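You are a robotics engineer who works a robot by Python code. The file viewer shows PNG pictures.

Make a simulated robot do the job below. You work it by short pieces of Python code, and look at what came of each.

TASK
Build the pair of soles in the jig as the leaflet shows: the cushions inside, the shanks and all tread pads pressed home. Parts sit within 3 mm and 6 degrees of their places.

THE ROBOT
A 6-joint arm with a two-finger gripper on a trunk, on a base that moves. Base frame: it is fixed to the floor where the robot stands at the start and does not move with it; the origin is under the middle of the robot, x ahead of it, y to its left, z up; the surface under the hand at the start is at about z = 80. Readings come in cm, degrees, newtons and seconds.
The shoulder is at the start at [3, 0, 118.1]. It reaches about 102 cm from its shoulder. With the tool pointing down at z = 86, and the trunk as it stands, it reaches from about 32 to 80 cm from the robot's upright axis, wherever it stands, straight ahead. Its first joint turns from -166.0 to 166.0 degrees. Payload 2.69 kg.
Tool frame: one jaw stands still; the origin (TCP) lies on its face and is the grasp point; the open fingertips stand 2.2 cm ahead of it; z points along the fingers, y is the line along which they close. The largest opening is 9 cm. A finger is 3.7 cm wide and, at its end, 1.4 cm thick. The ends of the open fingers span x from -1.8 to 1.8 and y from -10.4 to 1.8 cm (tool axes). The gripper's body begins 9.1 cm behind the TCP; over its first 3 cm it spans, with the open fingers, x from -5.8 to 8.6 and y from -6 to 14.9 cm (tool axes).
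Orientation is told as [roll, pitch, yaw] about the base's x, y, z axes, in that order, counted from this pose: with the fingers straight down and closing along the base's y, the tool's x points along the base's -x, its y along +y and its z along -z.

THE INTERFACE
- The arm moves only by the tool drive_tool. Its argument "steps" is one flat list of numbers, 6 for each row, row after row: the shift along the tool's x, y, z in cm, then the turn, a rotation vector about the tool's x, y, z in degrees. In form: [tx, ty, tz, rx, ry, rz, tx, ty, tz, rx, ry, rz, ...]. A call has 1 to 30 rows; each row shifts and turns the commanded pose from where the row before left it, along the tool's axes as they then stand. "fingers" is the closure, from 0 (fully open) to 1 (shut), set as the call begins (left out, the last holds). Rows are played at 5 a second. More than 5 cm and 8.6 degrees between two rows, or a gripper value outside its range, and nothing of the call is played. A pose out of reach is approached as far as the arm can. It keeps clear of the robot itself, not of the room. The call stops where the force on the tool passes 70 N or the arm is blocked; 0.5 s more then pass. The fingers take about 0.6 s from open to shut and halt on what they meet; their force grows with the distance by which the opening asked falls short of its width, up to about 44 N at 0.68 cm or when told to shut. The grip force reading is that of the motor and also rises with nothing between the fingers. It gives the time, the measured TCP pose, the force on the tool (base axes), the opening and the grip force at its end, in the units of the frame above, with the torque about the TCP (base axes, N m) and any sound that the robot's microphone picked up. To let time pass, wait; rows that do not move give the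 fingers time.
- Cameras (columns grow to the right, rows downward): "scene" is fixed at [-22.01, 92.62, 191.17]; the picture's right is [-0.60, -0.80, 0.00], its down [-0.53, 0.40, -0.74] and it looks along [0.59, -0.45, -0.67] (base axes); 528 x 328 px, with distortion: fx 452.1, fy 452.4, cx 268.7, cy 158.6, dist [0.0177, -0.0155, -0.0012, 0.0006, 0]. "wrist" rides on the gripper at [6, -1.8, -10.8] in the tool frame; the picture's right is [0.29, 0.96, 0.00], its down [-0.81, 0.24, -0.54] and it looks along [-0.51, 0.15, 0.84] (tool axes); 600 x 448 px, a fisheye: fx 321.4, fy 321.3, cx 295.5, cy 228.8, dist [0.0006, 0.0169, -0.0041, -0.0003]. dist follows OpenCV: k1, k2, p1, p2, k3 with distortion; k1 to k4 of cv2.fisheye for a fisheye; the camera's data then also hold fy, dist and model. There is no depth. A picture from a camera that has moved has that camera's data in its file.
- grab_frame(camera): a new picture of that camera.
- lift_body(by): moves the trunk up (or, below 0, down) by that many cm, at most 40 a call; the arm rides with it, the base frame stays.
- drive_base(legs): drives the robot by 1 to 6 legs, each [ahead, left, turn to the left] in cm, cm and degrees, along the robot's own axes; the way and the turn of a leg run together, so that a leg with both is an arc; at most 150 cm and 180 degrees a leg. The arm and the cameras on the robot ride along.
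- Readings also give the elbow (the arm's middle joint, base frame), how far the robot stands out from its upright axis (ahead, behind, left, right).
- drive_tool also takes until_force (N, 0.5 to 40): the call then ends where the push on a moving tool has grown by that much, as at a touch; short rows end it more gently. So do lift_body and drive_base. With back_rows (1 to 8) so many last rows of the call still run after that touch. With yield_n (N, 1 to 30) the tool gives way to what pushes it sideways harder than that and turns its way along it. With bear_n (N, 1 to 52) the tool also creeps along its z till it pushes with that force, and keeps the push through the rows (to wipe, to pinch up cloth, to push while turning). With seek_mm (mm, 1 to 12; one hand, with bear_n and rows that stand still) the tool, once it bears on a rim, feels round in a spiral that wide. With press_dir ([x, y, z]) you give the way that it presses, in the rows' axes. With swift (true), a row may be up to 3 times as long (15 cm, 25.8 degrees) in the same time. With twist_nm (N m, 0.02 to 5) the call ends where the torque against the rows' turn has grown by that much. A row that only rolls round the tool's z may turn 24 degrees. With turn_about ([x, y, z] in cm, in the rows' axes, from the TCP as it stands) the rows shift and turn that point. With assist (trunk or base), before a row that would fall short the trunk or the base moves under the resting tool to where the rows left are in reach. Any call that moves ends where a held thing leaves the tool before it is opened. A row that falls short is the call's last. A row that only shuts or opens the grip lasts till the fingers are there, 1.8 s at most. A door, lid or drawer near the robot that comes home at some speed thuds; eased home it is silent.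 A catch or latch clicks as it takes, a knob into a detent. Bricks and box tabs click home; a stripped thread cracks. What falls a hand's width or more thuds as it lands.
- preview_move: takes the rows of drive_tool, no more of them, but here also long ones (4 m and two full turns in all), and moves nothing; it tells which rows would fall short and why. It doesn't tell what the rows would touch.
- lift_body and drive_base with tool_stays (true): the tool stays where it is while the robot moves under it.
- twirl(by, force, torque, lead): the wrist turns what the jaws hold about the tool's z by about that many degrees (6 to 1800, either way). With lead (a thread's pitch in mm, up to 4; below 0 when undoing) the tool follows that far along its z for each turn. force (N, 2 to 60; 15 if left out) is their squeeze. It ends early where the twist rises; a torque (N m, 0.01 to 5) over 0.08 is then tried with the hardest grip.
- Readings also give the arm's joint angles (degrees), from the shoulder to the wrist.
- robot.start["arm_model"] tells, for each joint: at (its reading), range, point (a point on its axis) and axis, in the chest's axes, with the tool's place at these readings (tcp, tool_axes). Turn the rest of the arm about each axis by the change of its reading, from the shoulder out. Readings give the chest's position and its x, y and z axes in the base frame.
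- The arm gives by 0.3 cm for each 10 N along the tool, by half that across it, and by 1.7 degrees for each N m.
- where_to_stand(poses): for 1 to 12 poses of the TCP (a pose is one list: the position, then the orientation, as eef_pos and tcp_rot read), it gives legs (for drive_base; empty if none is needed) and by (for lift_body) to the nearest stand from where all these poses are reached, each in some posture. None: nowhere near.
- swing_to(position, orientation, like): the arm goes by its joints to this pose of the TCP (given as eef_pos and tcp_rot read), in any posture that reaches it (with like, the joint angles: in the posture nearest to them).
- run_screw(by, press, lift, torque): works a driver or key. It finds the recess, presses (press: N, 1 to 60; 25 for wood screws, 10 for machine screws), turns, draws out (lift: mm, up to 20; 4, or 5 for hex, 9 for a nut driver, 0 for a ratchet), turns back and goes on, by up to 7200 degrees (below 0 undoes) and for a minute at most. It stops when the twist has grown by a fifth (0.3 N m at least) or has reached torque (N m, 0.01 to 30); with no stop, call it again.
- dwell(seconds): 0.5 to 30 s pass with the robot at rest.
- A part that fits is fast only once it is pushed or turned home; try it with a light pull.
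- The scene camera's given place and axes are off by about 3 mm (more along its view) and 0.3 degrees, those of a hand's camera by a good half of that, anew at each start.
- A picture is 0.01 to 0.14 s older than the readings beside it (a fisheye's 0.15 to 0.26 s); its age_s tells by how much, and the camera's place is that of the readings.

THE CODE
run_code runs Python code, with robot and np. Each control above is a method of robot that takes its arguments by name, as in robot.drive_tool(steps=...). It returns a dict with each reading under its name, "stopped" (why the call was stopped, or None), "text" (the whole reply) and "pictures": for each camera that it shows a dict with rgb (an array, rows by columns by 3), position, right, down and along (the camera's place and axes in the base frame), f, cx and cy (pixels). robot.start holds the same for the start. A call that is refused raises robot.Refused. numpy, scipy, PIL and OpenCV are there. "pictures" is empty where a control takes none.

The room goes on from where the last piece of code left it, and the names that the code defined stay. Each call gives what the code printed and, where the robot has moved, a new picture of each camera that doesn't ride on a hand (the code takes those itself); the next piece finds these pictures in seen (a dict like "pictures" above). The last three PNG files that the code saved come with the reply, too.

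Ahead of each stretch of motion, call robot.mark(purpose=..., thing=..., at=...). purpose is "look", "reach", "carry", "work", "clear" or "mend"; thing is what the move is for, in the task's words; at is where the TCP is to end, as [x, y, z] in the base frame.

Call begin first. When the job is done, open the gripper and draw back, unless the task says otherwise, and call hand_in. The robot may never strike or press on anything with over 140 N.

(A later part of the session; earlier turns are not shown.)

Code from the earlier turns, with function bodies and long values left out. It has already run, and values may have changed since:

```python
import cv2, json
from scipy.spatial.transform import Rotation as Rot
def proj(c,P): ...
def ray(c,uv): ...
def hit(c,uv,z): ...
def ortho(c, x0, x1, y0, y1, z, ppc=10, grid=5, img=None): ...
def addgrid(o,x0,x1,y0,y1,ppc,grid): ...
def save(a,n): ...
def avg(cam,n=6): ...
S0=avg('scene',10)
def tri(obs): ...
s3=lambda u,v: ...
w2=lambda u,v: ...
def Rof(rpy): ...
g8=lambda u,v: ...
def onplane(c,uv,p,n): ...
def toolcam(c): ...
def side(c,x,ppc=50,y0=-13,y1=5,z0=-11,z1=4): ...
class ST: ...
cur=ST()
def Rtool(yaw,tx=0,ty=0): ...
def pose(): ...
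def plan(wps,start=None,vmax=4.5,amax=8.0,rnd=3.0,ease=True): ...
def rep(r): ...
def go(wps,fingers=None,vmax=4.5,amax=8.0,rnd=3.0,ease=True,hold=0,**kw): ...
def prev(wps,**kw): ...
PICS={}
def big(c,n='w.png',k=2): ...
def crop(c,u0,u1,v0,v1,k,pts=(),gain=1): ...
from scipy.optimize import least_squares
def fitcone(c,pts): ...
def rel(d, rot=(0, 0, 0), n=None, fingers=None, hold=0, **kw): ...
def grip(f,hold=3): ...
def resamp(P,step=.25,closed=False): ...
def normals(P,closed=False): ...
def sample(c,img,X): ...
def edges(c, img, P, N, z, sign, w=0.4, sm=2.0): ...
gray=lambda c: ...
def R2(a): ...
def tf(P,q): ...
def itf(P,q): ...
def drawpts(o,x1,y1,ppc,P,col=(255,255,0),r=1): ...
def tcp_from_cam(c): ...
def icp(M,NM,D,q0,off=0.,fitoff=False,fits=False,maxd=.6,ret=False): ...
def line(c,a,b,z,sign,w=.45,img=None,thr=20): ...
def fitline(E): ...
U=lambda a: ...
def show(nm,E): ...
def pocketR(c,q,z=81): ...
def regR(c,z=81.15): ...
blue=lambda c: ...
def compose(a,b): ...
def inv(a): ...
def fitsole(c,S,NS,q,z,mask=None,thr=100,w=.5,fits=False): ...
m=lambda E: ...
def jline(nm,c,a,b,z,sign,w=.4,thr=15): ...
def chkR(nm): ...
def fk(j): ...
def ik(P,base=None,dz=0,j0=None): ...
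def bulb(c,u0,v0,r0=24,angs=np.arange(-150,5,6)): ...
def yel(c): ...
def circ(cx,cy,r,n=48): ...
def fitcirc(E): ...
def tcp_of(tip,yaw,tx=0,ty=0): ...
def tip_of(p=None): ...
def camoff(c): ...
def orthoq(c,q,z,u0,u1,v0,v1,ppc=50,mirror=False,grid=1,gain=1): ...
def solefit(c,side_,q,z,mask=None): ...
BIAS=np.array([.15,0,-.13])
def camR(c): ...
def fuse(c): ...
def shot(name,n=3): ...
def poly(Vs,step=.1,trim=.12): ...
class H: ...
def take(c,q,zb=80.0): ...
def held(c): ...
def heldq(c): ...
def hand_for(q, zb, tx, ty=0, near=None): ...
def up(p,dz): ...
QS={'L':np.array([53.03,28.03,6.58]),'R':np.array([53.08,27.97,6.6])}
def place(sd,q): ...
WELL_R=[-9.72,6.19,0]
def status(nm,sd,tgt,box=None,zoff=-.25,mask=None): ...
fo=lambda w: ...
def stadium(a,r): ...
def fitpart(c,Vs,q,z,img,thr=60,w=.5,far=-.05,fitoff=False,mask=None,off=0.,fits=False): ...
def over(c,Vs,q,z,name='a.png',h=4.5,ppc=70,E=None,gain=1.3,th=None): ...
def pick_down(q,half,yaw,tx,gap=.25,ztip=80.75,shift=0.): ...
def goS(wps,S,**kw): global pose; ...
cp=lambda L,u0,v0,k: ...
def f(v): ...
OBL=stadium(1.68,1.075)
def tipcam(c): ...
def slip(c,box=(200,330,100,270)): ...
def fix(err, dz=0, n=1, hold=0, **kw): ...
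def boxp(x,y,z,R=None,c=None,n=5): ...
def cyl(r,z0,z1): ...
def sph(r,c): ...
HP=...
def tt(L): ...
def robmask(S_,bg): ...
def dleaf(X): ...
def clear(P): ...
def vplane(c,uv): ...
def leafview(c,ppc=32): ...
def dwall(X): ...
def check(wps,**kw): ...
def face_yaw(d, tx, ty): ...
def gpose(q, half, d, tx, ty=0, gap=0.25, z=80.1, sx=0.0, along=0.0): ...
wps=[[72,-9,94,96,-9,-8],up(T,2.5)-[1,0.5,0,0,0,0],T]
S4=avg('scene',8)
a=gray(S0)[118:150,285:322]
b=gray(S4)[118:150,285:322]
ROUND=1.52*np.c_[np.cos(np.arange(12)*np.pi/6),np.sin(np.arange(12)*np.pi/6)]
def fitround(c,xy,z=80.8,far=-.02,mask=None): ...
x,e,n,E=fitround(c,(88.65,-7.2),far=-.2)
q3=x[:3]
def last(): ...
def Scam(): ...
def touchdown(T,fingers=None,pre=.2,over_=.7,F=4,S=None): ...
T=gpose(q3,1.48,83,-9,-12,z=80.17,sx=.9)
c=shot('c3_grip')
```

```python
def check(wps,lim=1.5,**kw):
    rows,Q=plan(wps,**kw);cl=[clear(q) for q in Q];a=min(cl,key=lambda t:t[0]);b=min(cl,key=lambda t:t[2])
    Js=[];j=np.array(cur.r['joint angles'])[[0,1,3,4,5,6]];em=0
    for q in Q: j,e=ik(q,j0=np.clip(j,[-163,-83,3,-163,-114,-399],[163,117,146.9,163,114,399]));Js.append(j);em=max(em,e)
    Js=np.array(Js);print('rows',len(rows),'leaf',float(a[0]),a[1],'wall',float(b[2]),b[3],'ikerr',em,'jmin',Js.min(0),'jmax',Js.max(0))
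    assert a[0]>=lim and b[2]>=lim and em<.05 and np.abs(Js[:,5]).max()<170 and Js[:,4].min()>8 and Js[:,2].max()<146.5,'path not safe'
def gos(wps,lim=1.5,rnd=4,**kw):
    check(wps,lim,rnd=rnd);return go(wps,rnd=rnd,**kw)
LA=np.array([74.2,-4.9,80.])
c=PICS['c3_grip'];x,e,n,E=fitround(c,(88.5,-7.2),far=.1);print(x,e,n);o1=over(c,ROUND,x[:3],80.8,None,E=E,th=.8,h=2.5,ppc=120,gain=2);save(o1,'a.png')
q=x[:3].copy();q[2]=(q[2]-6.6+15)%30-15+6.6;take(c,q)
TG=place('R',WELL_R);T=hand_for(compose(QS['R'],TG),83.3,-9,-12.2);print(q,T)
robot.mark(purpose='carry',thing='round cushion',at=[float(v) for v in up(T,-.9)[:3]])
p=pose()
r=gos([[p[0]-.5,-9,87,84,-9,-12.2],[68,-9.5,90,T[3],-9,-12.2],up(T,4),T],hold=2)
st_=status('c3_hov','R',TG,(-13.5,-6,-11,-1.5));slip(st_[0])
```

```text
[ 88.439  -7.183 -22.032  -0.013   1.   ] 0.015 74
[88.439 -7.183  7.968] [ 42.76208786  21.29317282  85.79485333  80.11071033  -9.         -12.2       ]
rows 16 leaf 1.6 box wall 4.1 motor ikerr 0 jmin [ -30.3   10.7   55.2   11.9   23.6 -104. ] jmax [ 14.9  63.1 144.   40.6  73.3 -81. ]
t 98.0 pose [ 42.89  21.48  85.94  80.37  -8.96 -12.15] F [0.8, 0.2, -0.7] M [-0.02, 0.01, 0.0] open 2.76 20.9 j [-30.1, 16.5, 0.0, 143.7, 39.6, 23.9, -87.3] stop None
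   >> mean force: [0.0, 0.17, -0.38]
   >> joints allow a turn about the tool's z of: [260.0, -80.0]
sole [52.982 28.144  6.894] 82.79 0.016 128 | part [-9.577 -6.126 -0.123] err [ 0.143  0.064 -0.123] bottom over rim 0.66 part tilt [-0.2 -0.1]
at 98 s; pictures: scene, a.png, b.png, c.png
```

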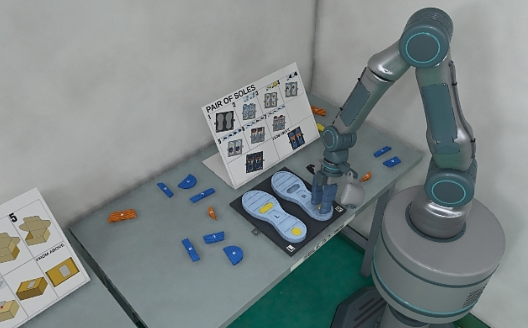

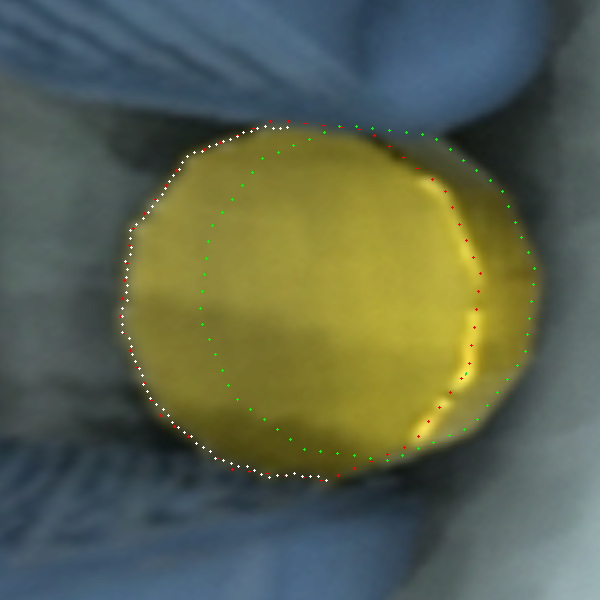

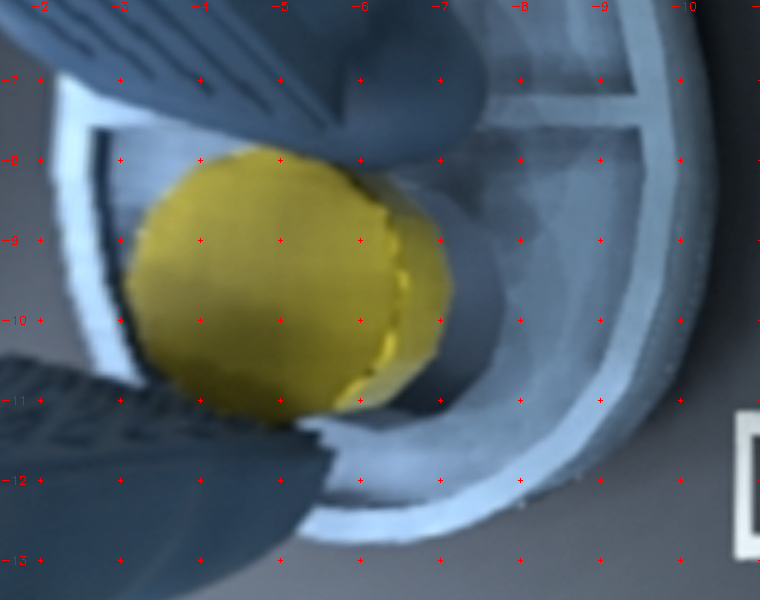

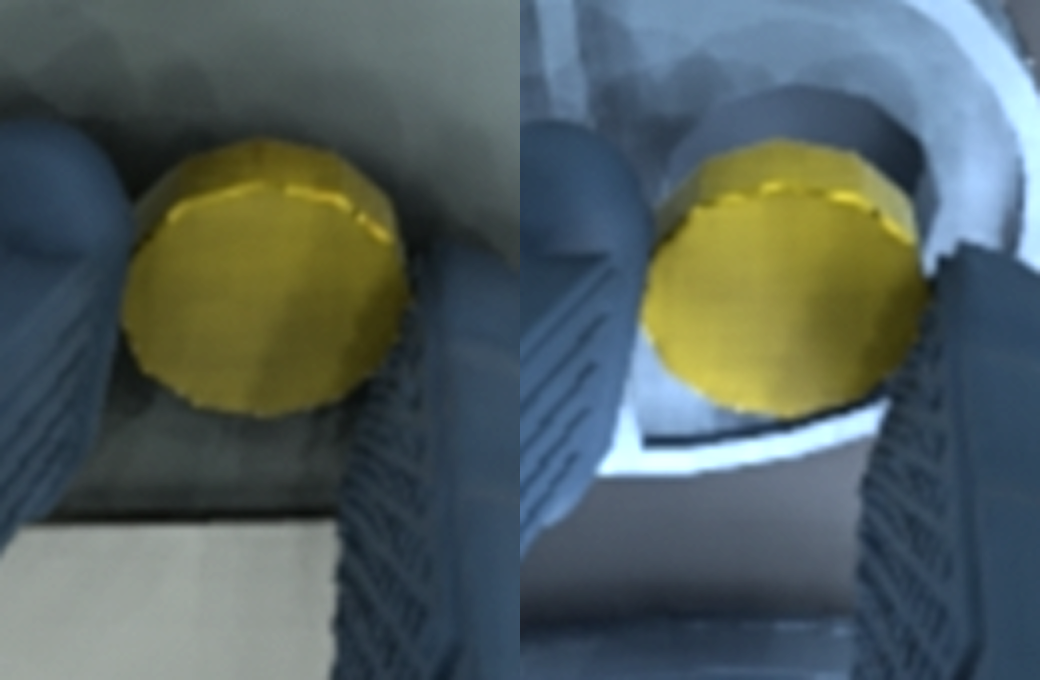

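```python
fix(st_[3]*[1,1,0],-.4)
r=rel([0,0,-.8],n=4,until_force=3,hold=2)
st_=status('c3_in','R',TG,(-13.5,-6,-11,-1.5))
```

```text
t 98.6 pose [ 42.83  21.27  85.54  80.37  -8.96 -12.15] F [0.3, 0.2, -0.3] M [-0.01, 0.01, -0.03] open 2.76 20.6 j [-30.1, 17.1, 0.0, 144.1, 41.1, 23.1, -88.9] stop None
   >> joints allow a turn about the tool's z of: [260.0, -80.0]
t 99.7 pose [ 42.79  21.08  85.17  80.37  -8.96 -12.15] F [-0.8, 0.8, 0.9] M [-0.01, -0.04, 0.01] open 2.76 20.4 j [-29.9, 17.6, 0.0, 144.2, 42.0, 22.7, -90.0] stop stopped in row 3: the force on the tool changed by as much as was asked; the commanded pose now lies on the row's line, as far along as the tool got
   >> joints allow a turn about the tool's z of: [260.0, -80.0]
   >> stopped in row 3: the force on the tool changed by as much as was asked; the commanded pose now lies on the row's line, as far along as the tool got
sole [53.124 27.991  6.869] 82.86 0.014 117 | part [-9.783 -6.319 -0.082] err [-0.063 -0.129 -0.082] bottom over rim -0.08 part tilt [-0.2  0. ]
at 100 s; pictures: scene, b.png
```

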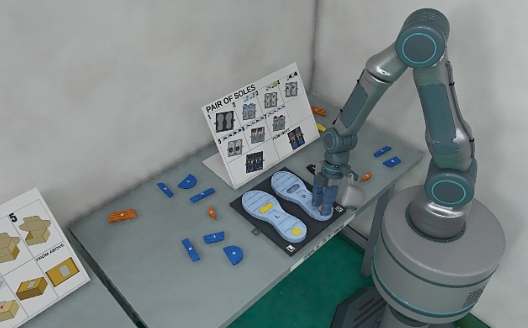

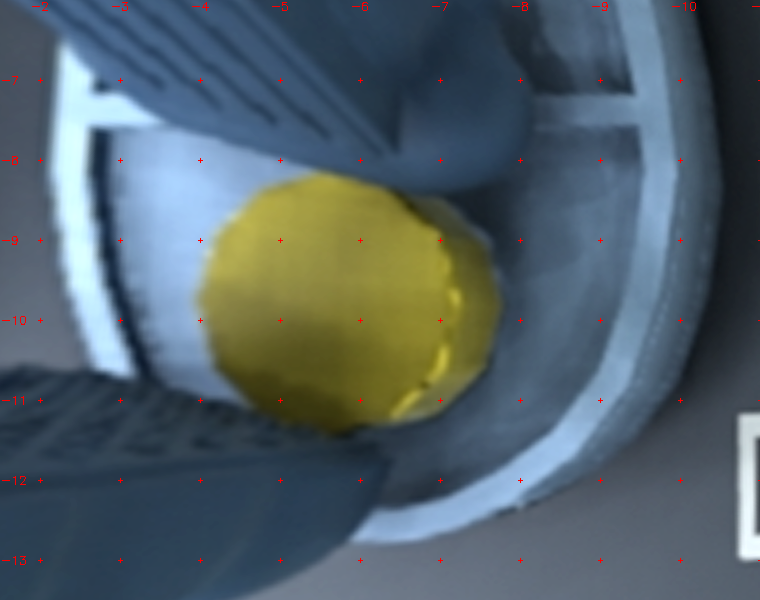

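```python
fix(st_[3]*[1,1.1,0],0.02,hold=2)
st_=status('c3_in2','R',TG,(-13.5,-6,-11,-1.5))
if np.hypot(*st_[3][:2])<.07:
    robot.mark(purpose='clear',thing='round cushion',at=[42.8,21.2,89])
    grip(fo(3.2),3)
    c=shot('c3_rel');qs,zs,e,n=solefit(c,'R',QS['R'],82.8);save(orthoq(c,qs,zs-.25,-13.5,-6,-11,-1.5,80,gain=1.4),'a.png')
```

```text
t 100.4 pose [ 42.86  21.21  85.28  80.15  -8.97 -11.95] F [-0.4, 0.0, 1.3] M [-0.03, -0.03, -0.03] open 2.76 20.8 j [-30.2, 17.6, 0.0, 144.2, 41.9, 22.7, -89.6] stop None
   >> mean force: [-0.49, -0.78, 1.48]
   >> joints allow a turn about the tool's z of: [260.0, -80.0]
sole [53.107 28.104  7.201] 82.83 0.015 118 | part [-9.785 -6.246 -0.32 ] err [-0.065 -0.056 -0.32 ] bottom over rim -0.06 part tilt [-0.1 -0.3]
at 100 s; pictures: scene, b.png
```

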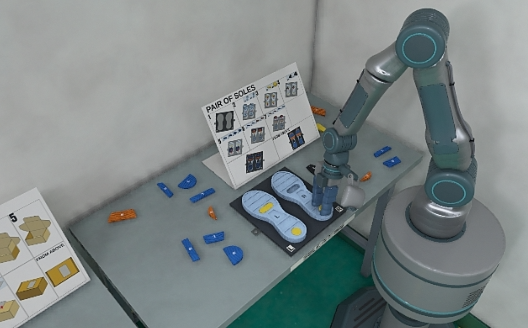

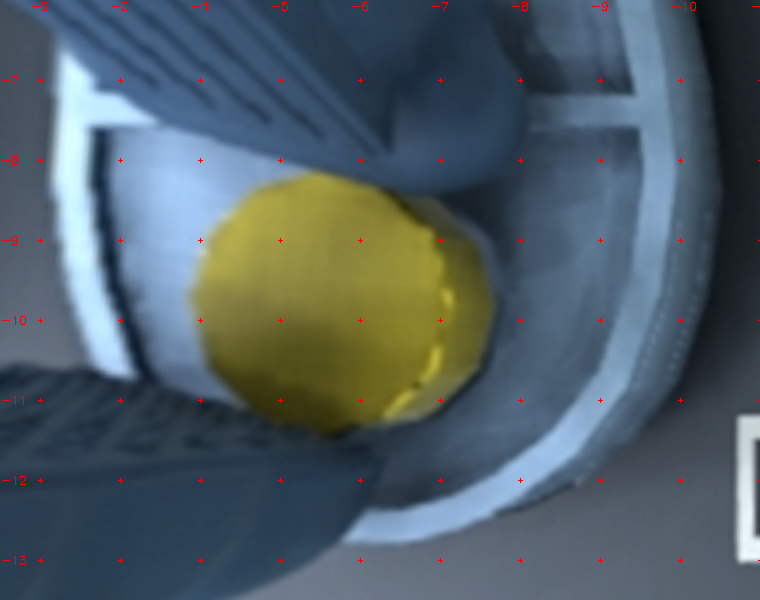

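```python
fix([-.04,-.05,0],0.02)
robot.mark(purpose='clear',thing='round cushion',at=[42.8,21.2,89])
grip(fo(3.2),3)
c=shot('c3_rel');qs,zs,e,n=solefit(c,'R',QS['R'],82.8);save(orthoq(c,qs,zs-.25,-13.5,-6,-11,-1.5,80,gain=1.4),'a.png')
```

```text
t 100.7 pose [ 42.86  21.22  85.28  80.15  -8.97 -11.95] F [-0.5, -1.0, 1.2] M [-0.04, -0.02, -0.05] open 2.76 20.8 j [-30.1, 17.6, 0.0, 144.2, 41.9, 22.7, -89.7] stop None
   >> joints allow a turn about the tool's z of: [260.0, -80.0]
t 101.7 pose [ 42.72  21.4   85.25  80.34  -8.87 -11.95] F [-3.1, 2.1, 5.3] M [-0.03, -0.07, 0.03] open 3.11 0.1 j [-30.4, 17.4, 0.0, 144.2, 41.5, 22.8, -89.1] stop None
   >> mean force: [-3.03, 1.12, 4.04]
   >> joints allow a turn about the tool's z of: [260.0, -80.0]
at 102 s; pictures: scene, a.png
```

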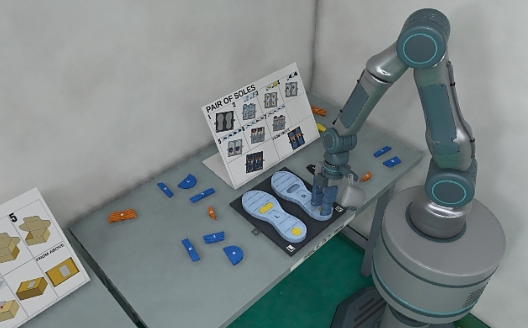

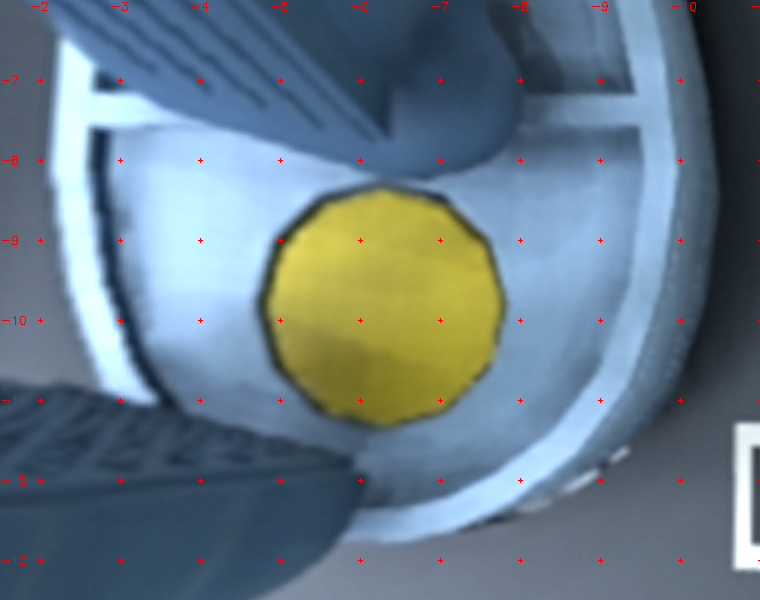

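```python
c=PICS['c3_pre'];x,e,n,E=fitpart(c,OBL,[77.7,-8.4,0],80.8,yel(c),far=0.0,w=.3);print(x,e,n);q4=x[:3]
for ty in (-12,-15,-18):
    T=gpose(q4,1.075,q4[2],-12,ty,z=80.2,sx=.9);print(ty,T,clear(T),clear(up(T,3)))
T=gpose(q4,1.075,q4[2],-12,-15,z=83.0,sx=.9)
robot.mark(purpose='reach',thing='oblong cushion',at=[float(v) for v in up(T,-2.8)[:3]])
wps=[up(pose(),5),[66,-6,89,15,-12,-15],up(T,1.5)-[2,0.3,0,0,0,0],T]
check(wps,lim=1.2,rnd=4)
```

```text
[77.577 -8.357  0.785  0.     1.   ] 0.012 80
-12 [ 77.83112584  -7.50940795  82.61995217  -0.49003164 -12.         -12.        ] (np.float64(1.6), 'fix', np.float64(10.4), 'motor') (np.float64(0.4), 'fix', np.float64(10.4), 'motor')
-15 [ 77.70633431  -7.51297996  82.63873973  -0.8052916  -12.         -15.        ] (np.float64(1.7), 'fix', np.float64(10.5), 'motor') (np.float64(0.4), 'fix', np.float64(10.5), 'motor')
-18 [ 77.58072815  -7.51472616  82.65111016  -1.11823216 -12.         -18.        ] (np.float64(1.7), 'fix', np.float64(10.6), 'motor') (np.float64(0.4), 'fix', np.float64(10.6), 'motor')
rows 13 leaf 0.5 fix wall 10.5 motor ikerr 0 jmin [-30.1  10.2 102.6  30.7  22.8 -89.7] jmax [ 15.2  38.5 143.8  41.9  32.1 -37.8]
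Traceback (most recent call last):
  File "code68", line 8, in <module>
    check(wps,lim=1.2,rnd=4)
    ~~~~~^^^^^^^^^^^^^^^^^^^
  File "code64", line 7, in check
    assert a[0]>=lim and b[2]>=lim and em<.05 and np.abs(Js[:,5]).max()<170 and Js[:,4].min()>8 and Js[:,2].max()<146.5,'path not safe'
           ^^^^^^^^^^^^^^^^^^^^^^^^^^^^^^^^^^^^^^^^^^^^^^^^^^^^^^^^^^^^^^^^^^^^^^^^^^^^^^^^^^^^^^^^^^^^^^^^^^^^^^^^^^^^
AssertionError: path not safe
at 102 s; pictures: none, as the robot has not moved
```

```python
print(hit(PICS['c3_pre'],[w2(890,455)],80.2))
LA=np.array([73.9,-4.6,80.])
HP['fix']=np.vstack([boxp((-1.7,1.7),(0,1.4),(-3.2,1.9),n=4),boxp((-1.85,1.85),(0,2.1),(-9,-3.2),n=4)])
HALL=np.vstack(list(HP.values()));HN=np.concatenate([[k]*len(v) for k,v in HP.items()])
T=gpose(q4,1.075,q4[2],-12,-14,z=82.2,sx=.9,gap=0)
wps=[up(pose(),5),[66,-7,89,15,-12,-14],up(T,1.5)-[2,1.0,0,0,0,0],T]
r=gos(wps,lim=1.3,fingers=fo(2.35),hold=2)
c=shot('c4_pre');x,e,n,E=fitpart(c,OBL,q4,80.8,yel(c),far=-.02,w=.35);print(x,e,n);over(c,OBL,x[:3],80.8,E=E,th=.8,gain=1.6);big(c,'b.png')
```

```text
[[73.57520622 -4.44369582 80.2       ]]
rows 14 leaf 1.8 fix wall 9.8 wrist ikerr 0 jmin [-30.1  10.2 101.7  29.8  22.8 -89.7] jmax [ 16.   39.7 143.8  41.9  33.2 -37.1]
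t 105.6 pose [ 77.7   -8.16  84.59  -0.72 -12.16 -13.71] F [-0.1, -1.1, 0.1] M [0.01, 0.0, 0.0] open 2.32 0.1 j [13.4, 38.9, 0.0, 102.7, 30.3, 30.8, -38.0] stop None
   >> mean force: [0.34, 0.1, -0.05]
   >> joints allow a turn about the tool's z of: [210.0, -130.0]
[77.701 -8.727  0.044  0.     1.   ] 0.012 80
at 106 s; pictures: scene, a.png, b.png
```

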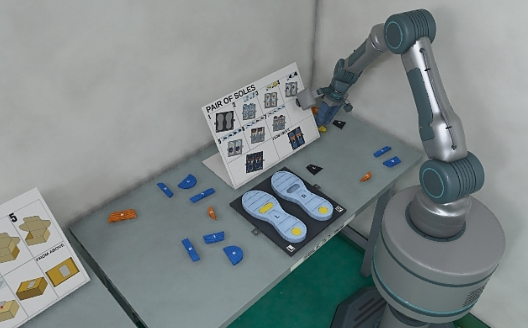

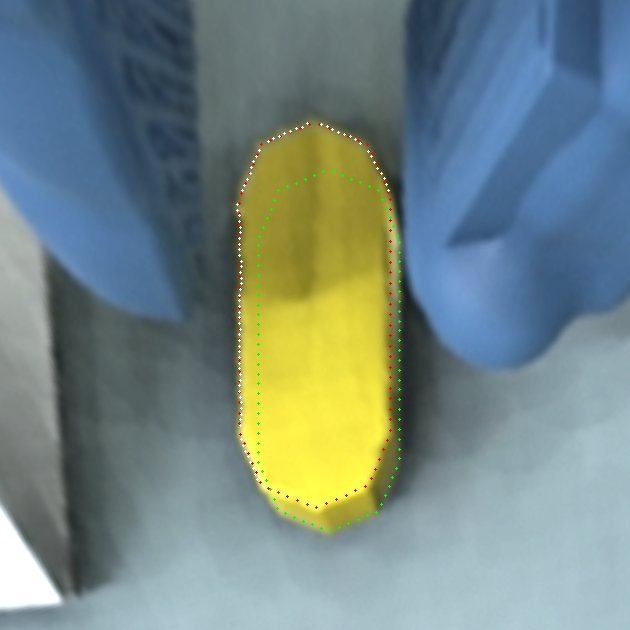

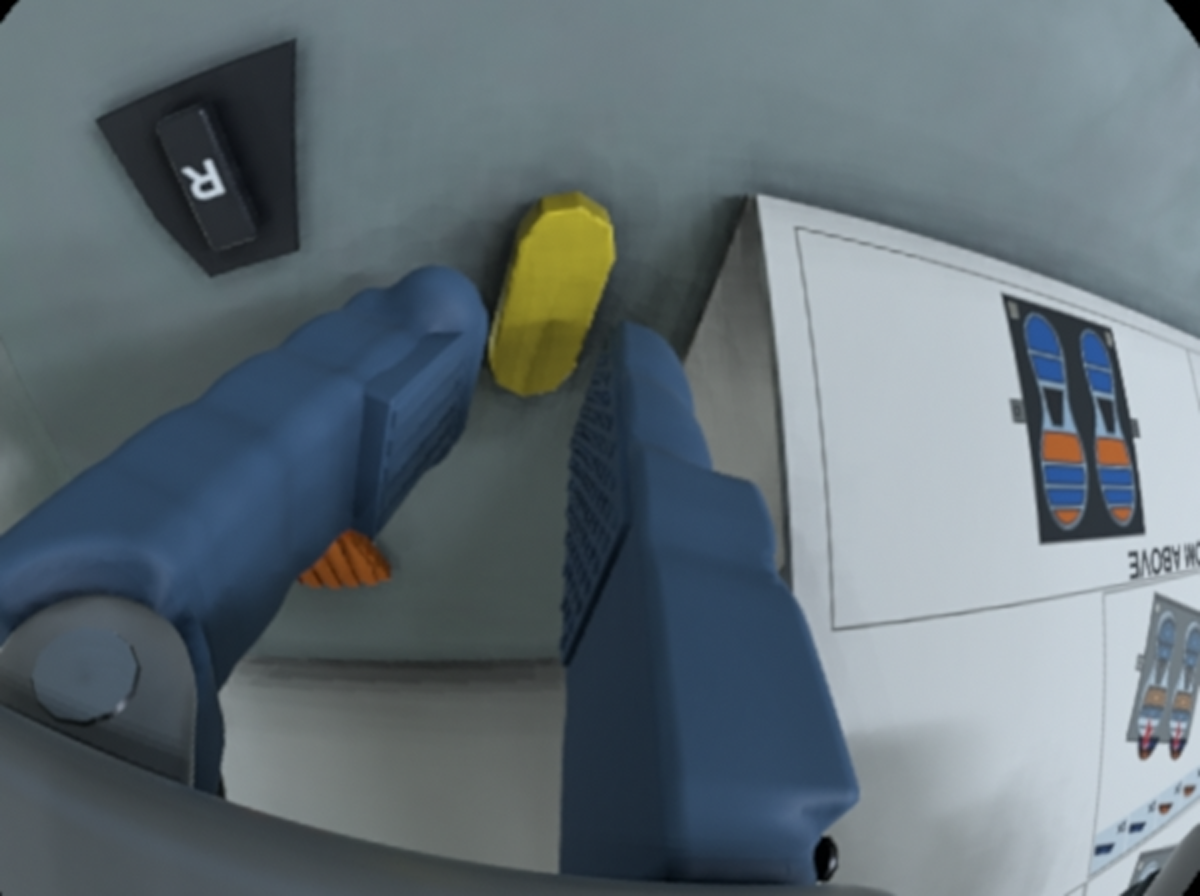

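```python
q4=x[:3];T=gpose(q4,1.075,q4[2],-12,-14,z=80.17,sx=.9,gap=.28);print(T,clear(T))
r=touchdown(T)
if abs(pose()[2]-T[2])<.4: grip(fo(1.55),4)
c=shot('c4_grip');x,e,n,E=fitpart(c,OBL,q4+[0,.1,0],80.8,yel(c),far=.1,w=.3,mask=lambda E:itf(E,q4)[:,0]>1.8);print(x,e,n);over(c,OBL,x[:3],80.8,E=E,th=.8,gain=1.6);save(crop(c,130,380,90,300,4,gain=1.5),'b.png')
```

```text
[ 77.88291797  -7.85621468  82.60318804  -1.44144019 -12.         -14.        ] (np.float64(1.8), 'lamp', np.float64(10.1), 'motor')
t 107.9 pose [ 77.87  -7.78  82.52  -1.71 -11.86 -14.1 ] F [0.5, -0.4, 5.9] M [-0.16, 0.03, 0.01] open 2.27 0.0 j [12.9, 41.0, 0.0, 102.8, 31.9, 28.0, -38.5] stop None
   >> joints allow a turn about the tool's z of: [210.0, -130.0]
   >> a touch in row 6; it went on from row 7
z over plan -0.08
t 109.1 pose [ 77.88  -7.8   82.51  -1.72 -12.06 -13.8 ] F [-0.9, 0.2, 6.0] M [0.05, 0.1, 0.03] open 1.93 26.6 j [12.9, 41.1, 0.0, 102.5, 31.6, 28.4, -38.2] stop None
   >> mean force: [-0.38, -0.09, 5.88]
   >> joints allow a turn about the tool's z of: [210.0, -130.0]
[77.807 -8.648 -1.877  0.     1.   ] 0.015 30
at 109 s; pictures: scene, a.png, b.png
```

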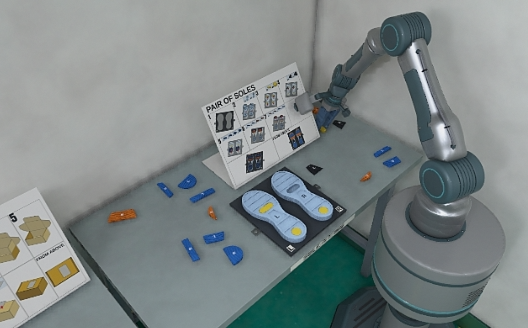

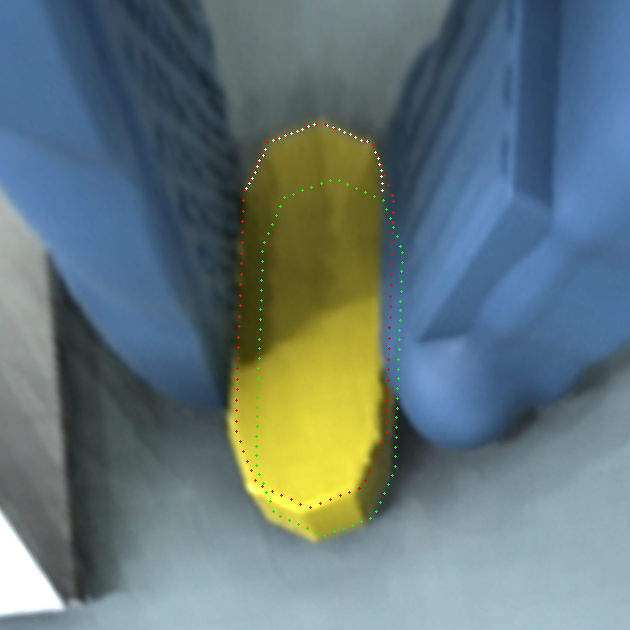

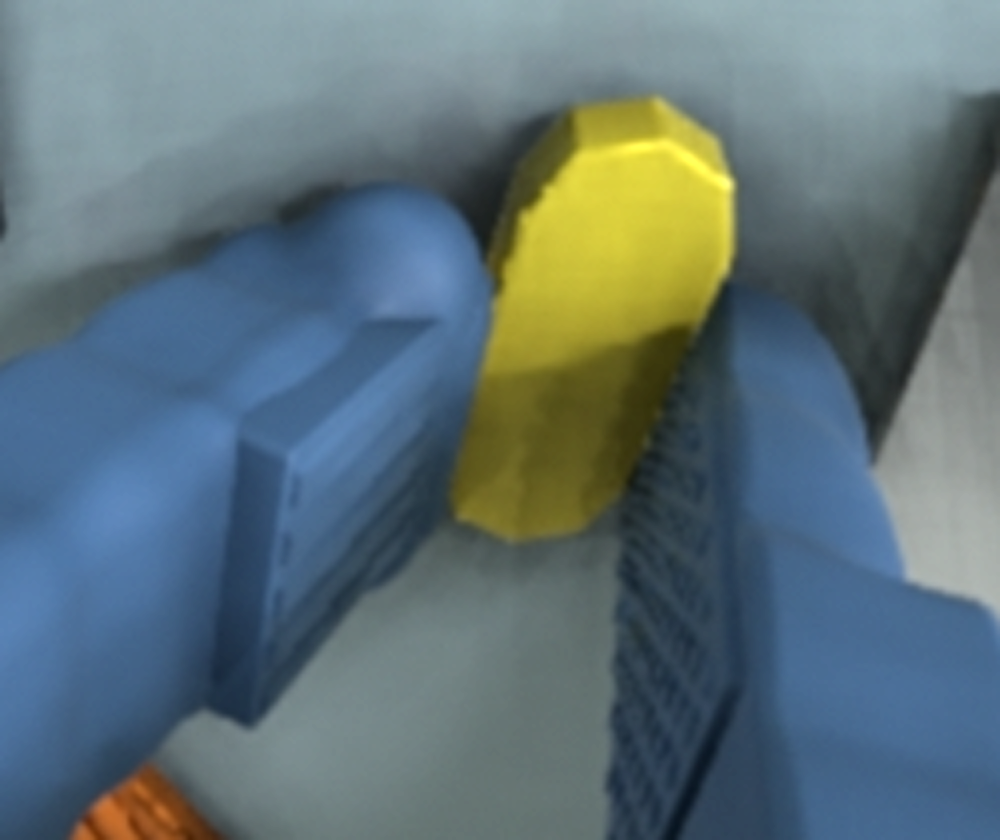

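```python
def pnp(c,X,uv,q,zb=80.,free='xyzrpw',prior=None):
    def T_(v): return Rot.from_euler('xyz',v[3:],degrees=True).as_matrix()
    v0=np.r_[q[:2],zb,0,0,q[2]];sg=np.array([9,9,.12,3,3,90]) if prior is None else np.array(prior)
    s=least_squares(lambda v:np.r_[(proj(c,np.array(X)@T_(v).T+v[:3])-uv).ravel()/.5,(v-v0)/sg],v0);print('pnp',np.round(s.x,2),'res',np.round(s.fun[:-6]*.5,1));return s.x
def take6(c,v):
    Rc=camR(c);H.R=Rc.T@Rot.from_euler('xyz',v[3:],degrees=True).as_matrix();H.p=Rc.T@(v[:3]-c['position']);H.ref=c
a,r_=1.68,1.075;s7=r_*.7071;h=.8
X=[(-a-r_,0,h),(-a-s7,-s7,h),(-a-s7,s7,h),(a+r_,0,h),(a+s7,-s7,h),(a+s7,s7,h),(-a-r_,0,0),(-a-s7,-s7,0),(-a-s7,s7,0)]
uv=cp([(668,140),(578,150),(733,186),(517,541),(452,516),(586,530),(657,97),(570,107),(718,145)],130,90,4)
v=pnp(c,X,uv,q4);take6(c,v)
TG=np.array([3.5,-6.2,90]);T=hand_for(compose(QS['R'],TG),83.3,-12,-13.8,near=90);print(T)
robot.mark(purpose='carry',thing='oblong cushion',at=[float(a) for a in up(T,-.8)[:3]])
p=pose()
r=gos([p+[-.3,-.8,2.5,0,0,0],[68,-8,88,10,-12,-13.8],up(T,4),T],hold=2,lim=1.3)
st_=status('c4_hov','R',TG,(-1,8,-11.5,-1));slip(st_[0])
```

```text
pnp [77.68 -8.6  80.12 -0.1  -0.21 -3.06] res [-0.  -0.1 -0.2  0.2 -0.  -0.2 -0.7  0.   1.2 -0.3 -0.6  0.4 -0.1  0.3  0.2  0.4  0.2 -0.6]
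[ 56.26232667  22.40669807  85.71304829  97.84754152 -12.         -13.8       ]
rows 16 leaf 1.7 lamp wall 9.7 motor ikerr 0 jmin [-21.9  24.4 101.8  23.2  28.8 -95.4] jmax [ 15.9  41.6 121.5  33.   46.4 -37.8]
t 113.6 pose [ 56.04  22.41  85.31  97.89 -11.58 -13.49] F [0.3, 0.1, -0.4] M [-0.01, 0.0, -0.01] open 1.93 25.9 j [-22.2, 30.2, 0.0, 118.6, 24.4, 41.8, -95.6] stop None
   >> mean force: [0.15, 0.15, -0.15]
   >> joints allow a turn about the tool's z of: [260.0, -70.0]
sole [53.071 27.978  6.961] 82.78 0.016 246 | part [ 3.211 -6.19  89.652] err [-0.289  0.01  -0.348] bottom over rim 0.16 part tilt [-0.2 -0.5]
at 114 s; pictures: scene, b.png, c.png
```

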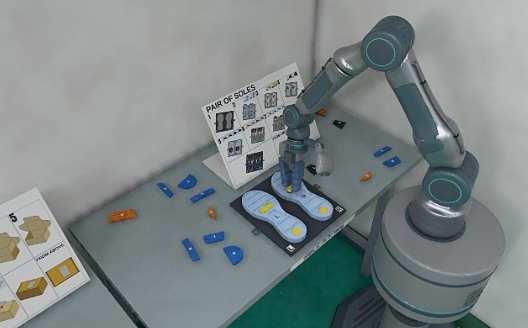

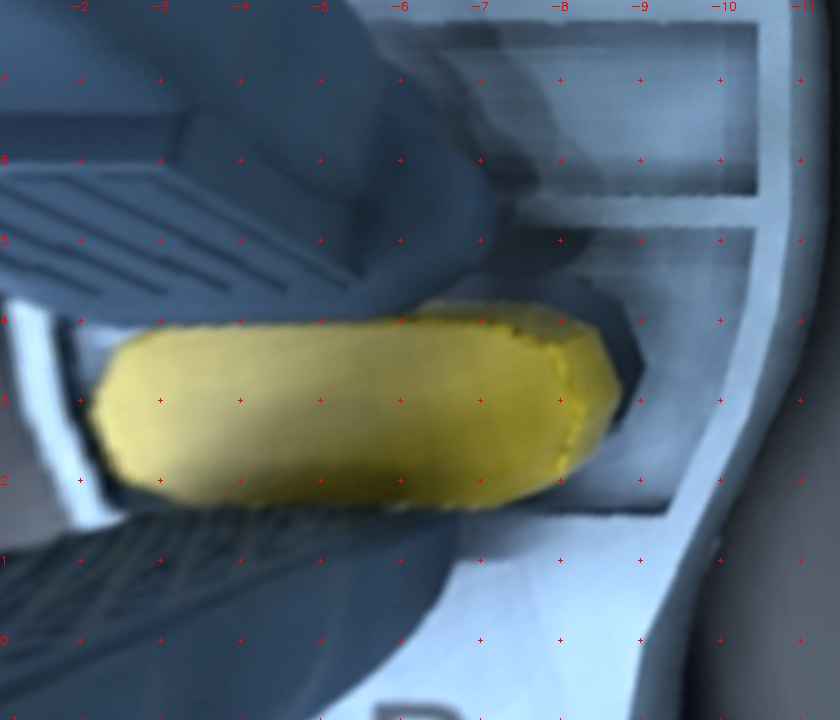

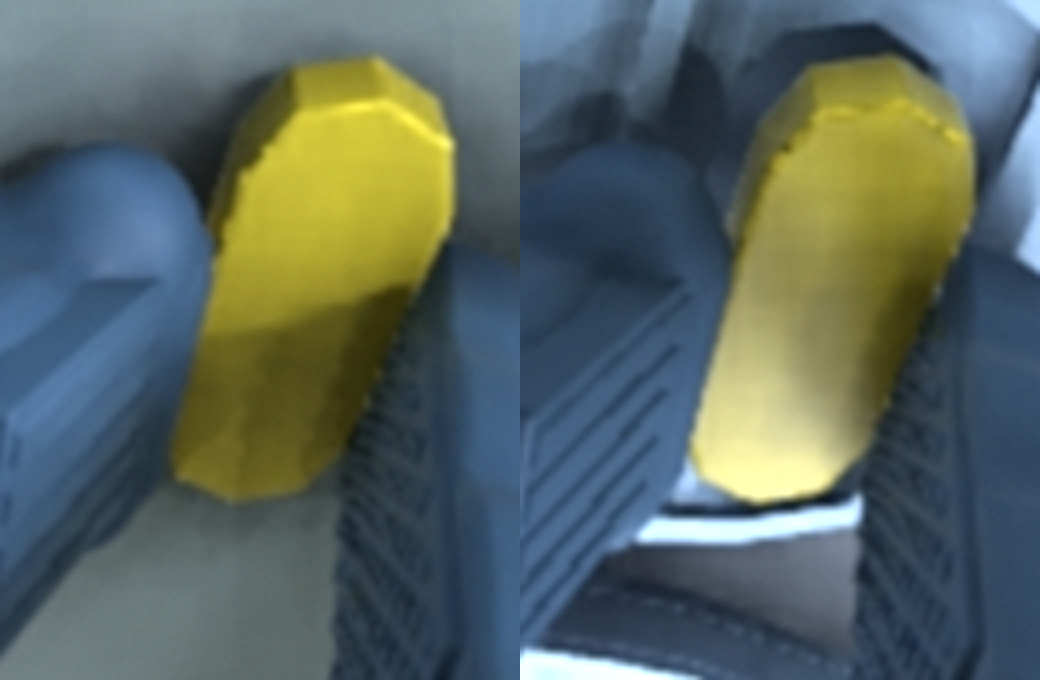

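```python
TG=np.array([3.47,-6.23,90])
fix([-.26,.04,-.35],0)
r=rel([0,0,-.7],n=4,until_force=3,hold=2)
st_=status('c4_in','R',TG,(-1,8,-11.5,-1))
```

```text
t 114.3 pose [ 56.43  22.34  85.2   98.51 -11.78 -13.5 ] F [0.7, 0.4, -0.5] M [0.01, -0.01, 0.03] open 1.93 25.8 j [-22.1, 30.7, 0.0, 117.9, 24.0, 42.2, -95.8] stop None
   >> joints allow a turn about the tool's z of: [260.0, -70.0]
t 115.4 pose [ 56.37  22.41  85.14  98.6  -11.68 -13.5 ] F [0.5, -0.3, 1.5] M [0.03, -0.12, -0.01] open 1.93 26.3 j [-22.1, 30.8, 0.0, 118.0, 24.1, 41.9, -95.9] stop stopped in row 3: the force on the tool changed by as much as was asked; the commanded pose now lies on the row's line, as far along as the tool got
   >> joints allow a turn about the tool's z of: [260.0, -70.0]
   >> stopped in row 3: the force on the tool changed by as much as was asked; the commanded pose now lies on the row's line, as far along as the tool got
sole [53.063 28.05   7.014] 82.84 0.017 246 | part [ 3.579 -6.299 90.126] err [ 0.109 -0.069  0.126] bottom over rim -0.04 part tilt [-0.2 -0.5]
at 115 s; pictures: scene, b.png
```

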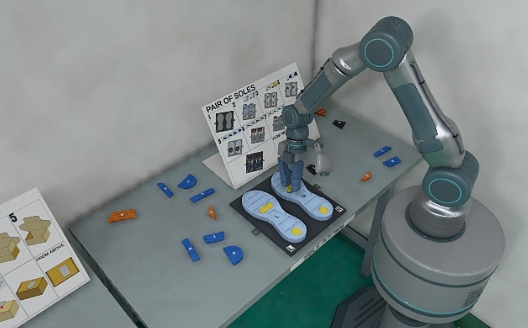

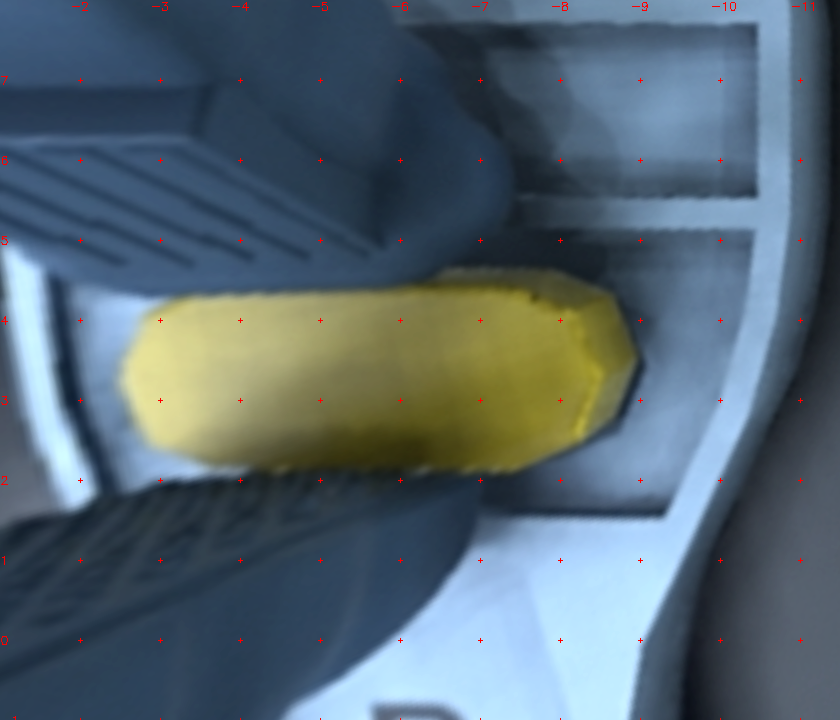

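```python
fix([.14,-.08,0],0.08,hold=2)
st_=status('c4_in2','R',TG,(-1,8,-11.5,-1))
if np.hypot(*st_[3][:2])<.07:
    robot.mark(purpose='clear',thing='oblong cushion',at=[56.3,22.4,89])
    grip(fo(2.35),3)
    c=shot('c4_rel');qs,zs,e,n=solefit(c,'R',QS['R'],82.8);save(orthoq(c,qs,zs-.25,-1,8,-11.5,-1,80,gain=1.4),'a.png')
```

```text
t 116.0 pose [ 56.21  22.4   85.2   98.41 -11.78 -13.5 ] F [-0.1, -1.1, -0.3] M [0.0, -0.03, 0.0] open 1.93 26.5 j [-22.2, 30.7, 0.0, 118.1, 24.1, 42.0, -95.8] stop None
   >> mean force: [-0.23, -0.37, -0.35]
   >> joints allow a turn about the tool's z of: [260.0, -70.0]
sole [53.125 28.084  7.054] 82.81 0.016 248 | part [ 3.353 -6.302 90.137] err [-0.117 -0.072  0.137] bottom over rim 0.0 part tilt [-0.1 -0.4]
at 116 s; pictures: scene, b.png
```

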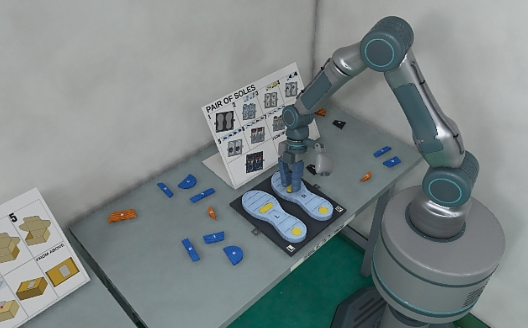

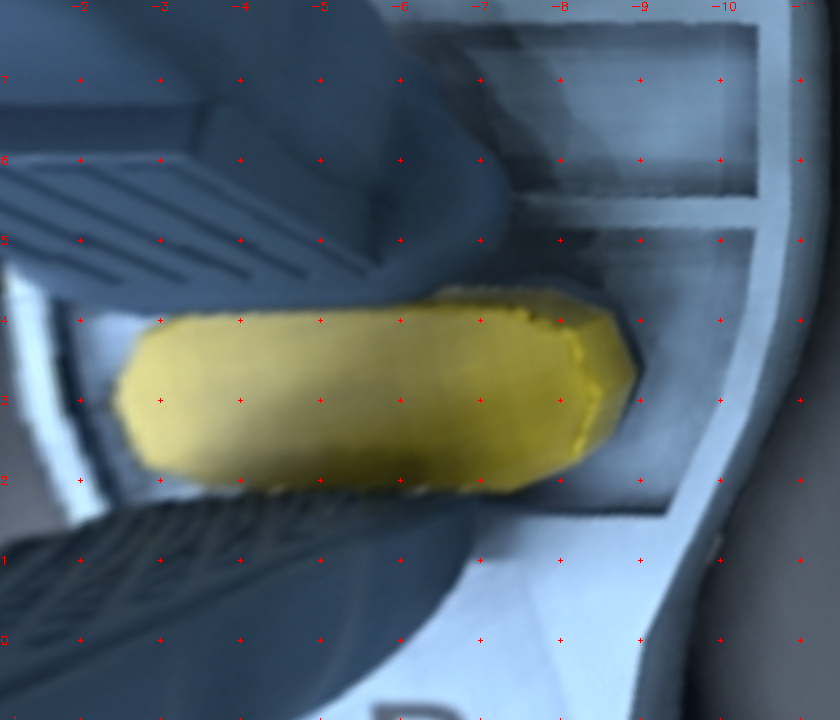

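```python
fix([-.025,-.045,0],0.0,hold=2)
st_=status('c4_in3','R',TG,(-1,8,-11.5,-1))
if np.hypot(*st_[3][:2])<.08:
    robot.mark(purpose='clear',thing='oblong cushion',at=[56.3,22.4,89])
    grip(fo(2.35),3)
    c=shot('c4_rel');qs,zs,e,n=solefit(c,'R',QS['R'],82.8);save(orthoq(c,qs,zs-.25,-1,8,-11.5,-1,80,gain=1.4),'a.png')
```

```text
t 116.7 pose [ 56.22  22.39  85.21  98.4  -11.68 -13.5 ] F [0.7, 0.2, 0.3] M [0.01, 0.02, 0.0] open 1.93 26.6 j [-22.2, 30.7, 0.0, 118.1, 24.1, 42.0, -95.8] stop None
   >> mean force: [-0.11, 0.32, -0.28]
   >> joints allow a turn about the tool's z of: [260.0, -70.0]
sole [53.117 28.011  7.059] 82.8 0.017 247 | part [ 3.38  -6.24  90.127] err [-0.09  -0.01   0.127] bottom over rim 0.02 part tilt [-0.1 -0.4]
at 117 s; pictures: scene, b.png
```

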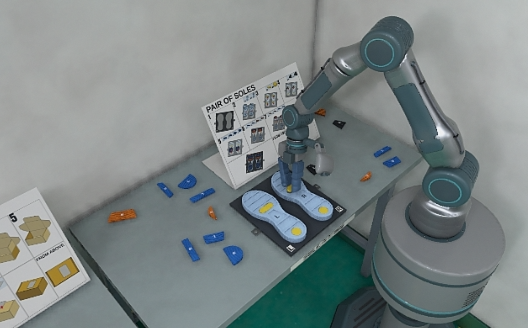

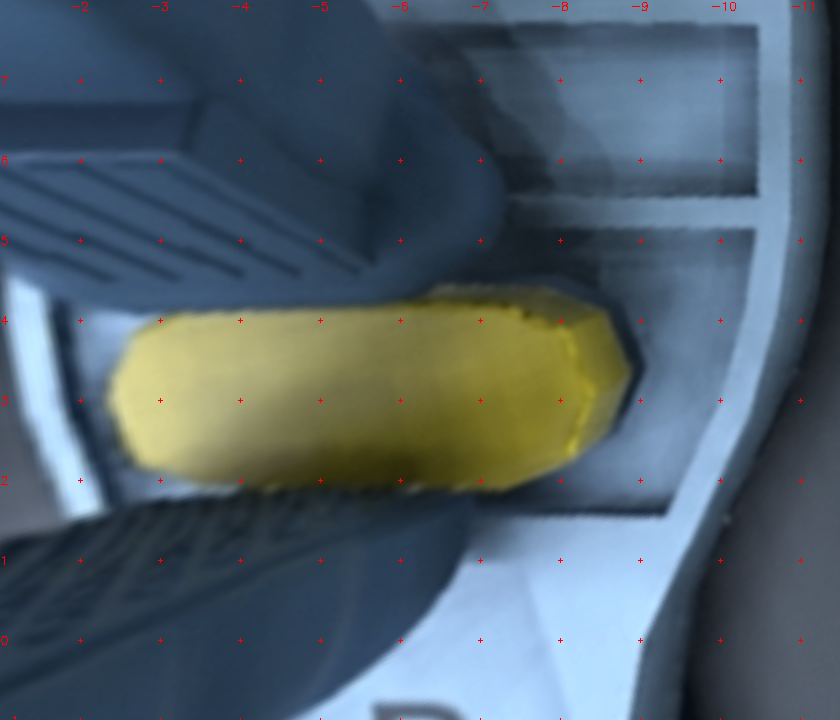

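```python
fix([-.06,0,0],0.0,hold=1)
robot.mark(purpose='clear',thing='oblong cushion',at=[56.3,22.4,89])
grip(fo(2.35),3)
c=shot('c4_rel');qs,zs,e,n=solefit(c,'R',QS['R'],82.8);save(orthoq(c,qs,zs-.25,-1,8,-11.5,-1,80,gain=1.4),'a.png')
save(np.hstack([np.clip(ortho(PICS[k],71,81,-21,-12,80.3,70,1)*2.,0,255).astype(np.uint8) for k in ('c4_pre','c3_pre')]),'b.png')
save(np.hstack([np.clip(ortho(PICS[k],57,67,3.5,12.5,80.3,70,1)*2.,0,255).astype(np.uint8) for k in ('leaf','mL_low2')]),'c.png')
```

```text
t 117.3 pose [ 56.5   22.47  85.17  98.41 -11.78 -13.5 ] F [-0.4, -0.3, -0.5] M [-0.01, 0.02, 0.0] open 1.93 26.8 j [-22.2, 30.9, 0.0, 117.8, 24.0, 42.2, -95.8] stop None
   >> joints allow a turn about the tool's z of: [260.0, -70.0]
t 118.4 pose [ 56.54  22.38  85.19  98.4  -11.78 -13.4 ] F [-0.8, -0.3, 2.6] M [0.0, 0.02, -0.06] open 2.34 0.0 j [-22.2, 30.8, 0.0, 117.7, 23.8, 42.4, -95.5] stop None
   >> mean force: [-1.69, -0.33, 3.28]
   >> joints allow a turn about the tool's z of: [260.0, -70.0]
at 118 s; pictures: scene, a.png, b.png, c.png
```

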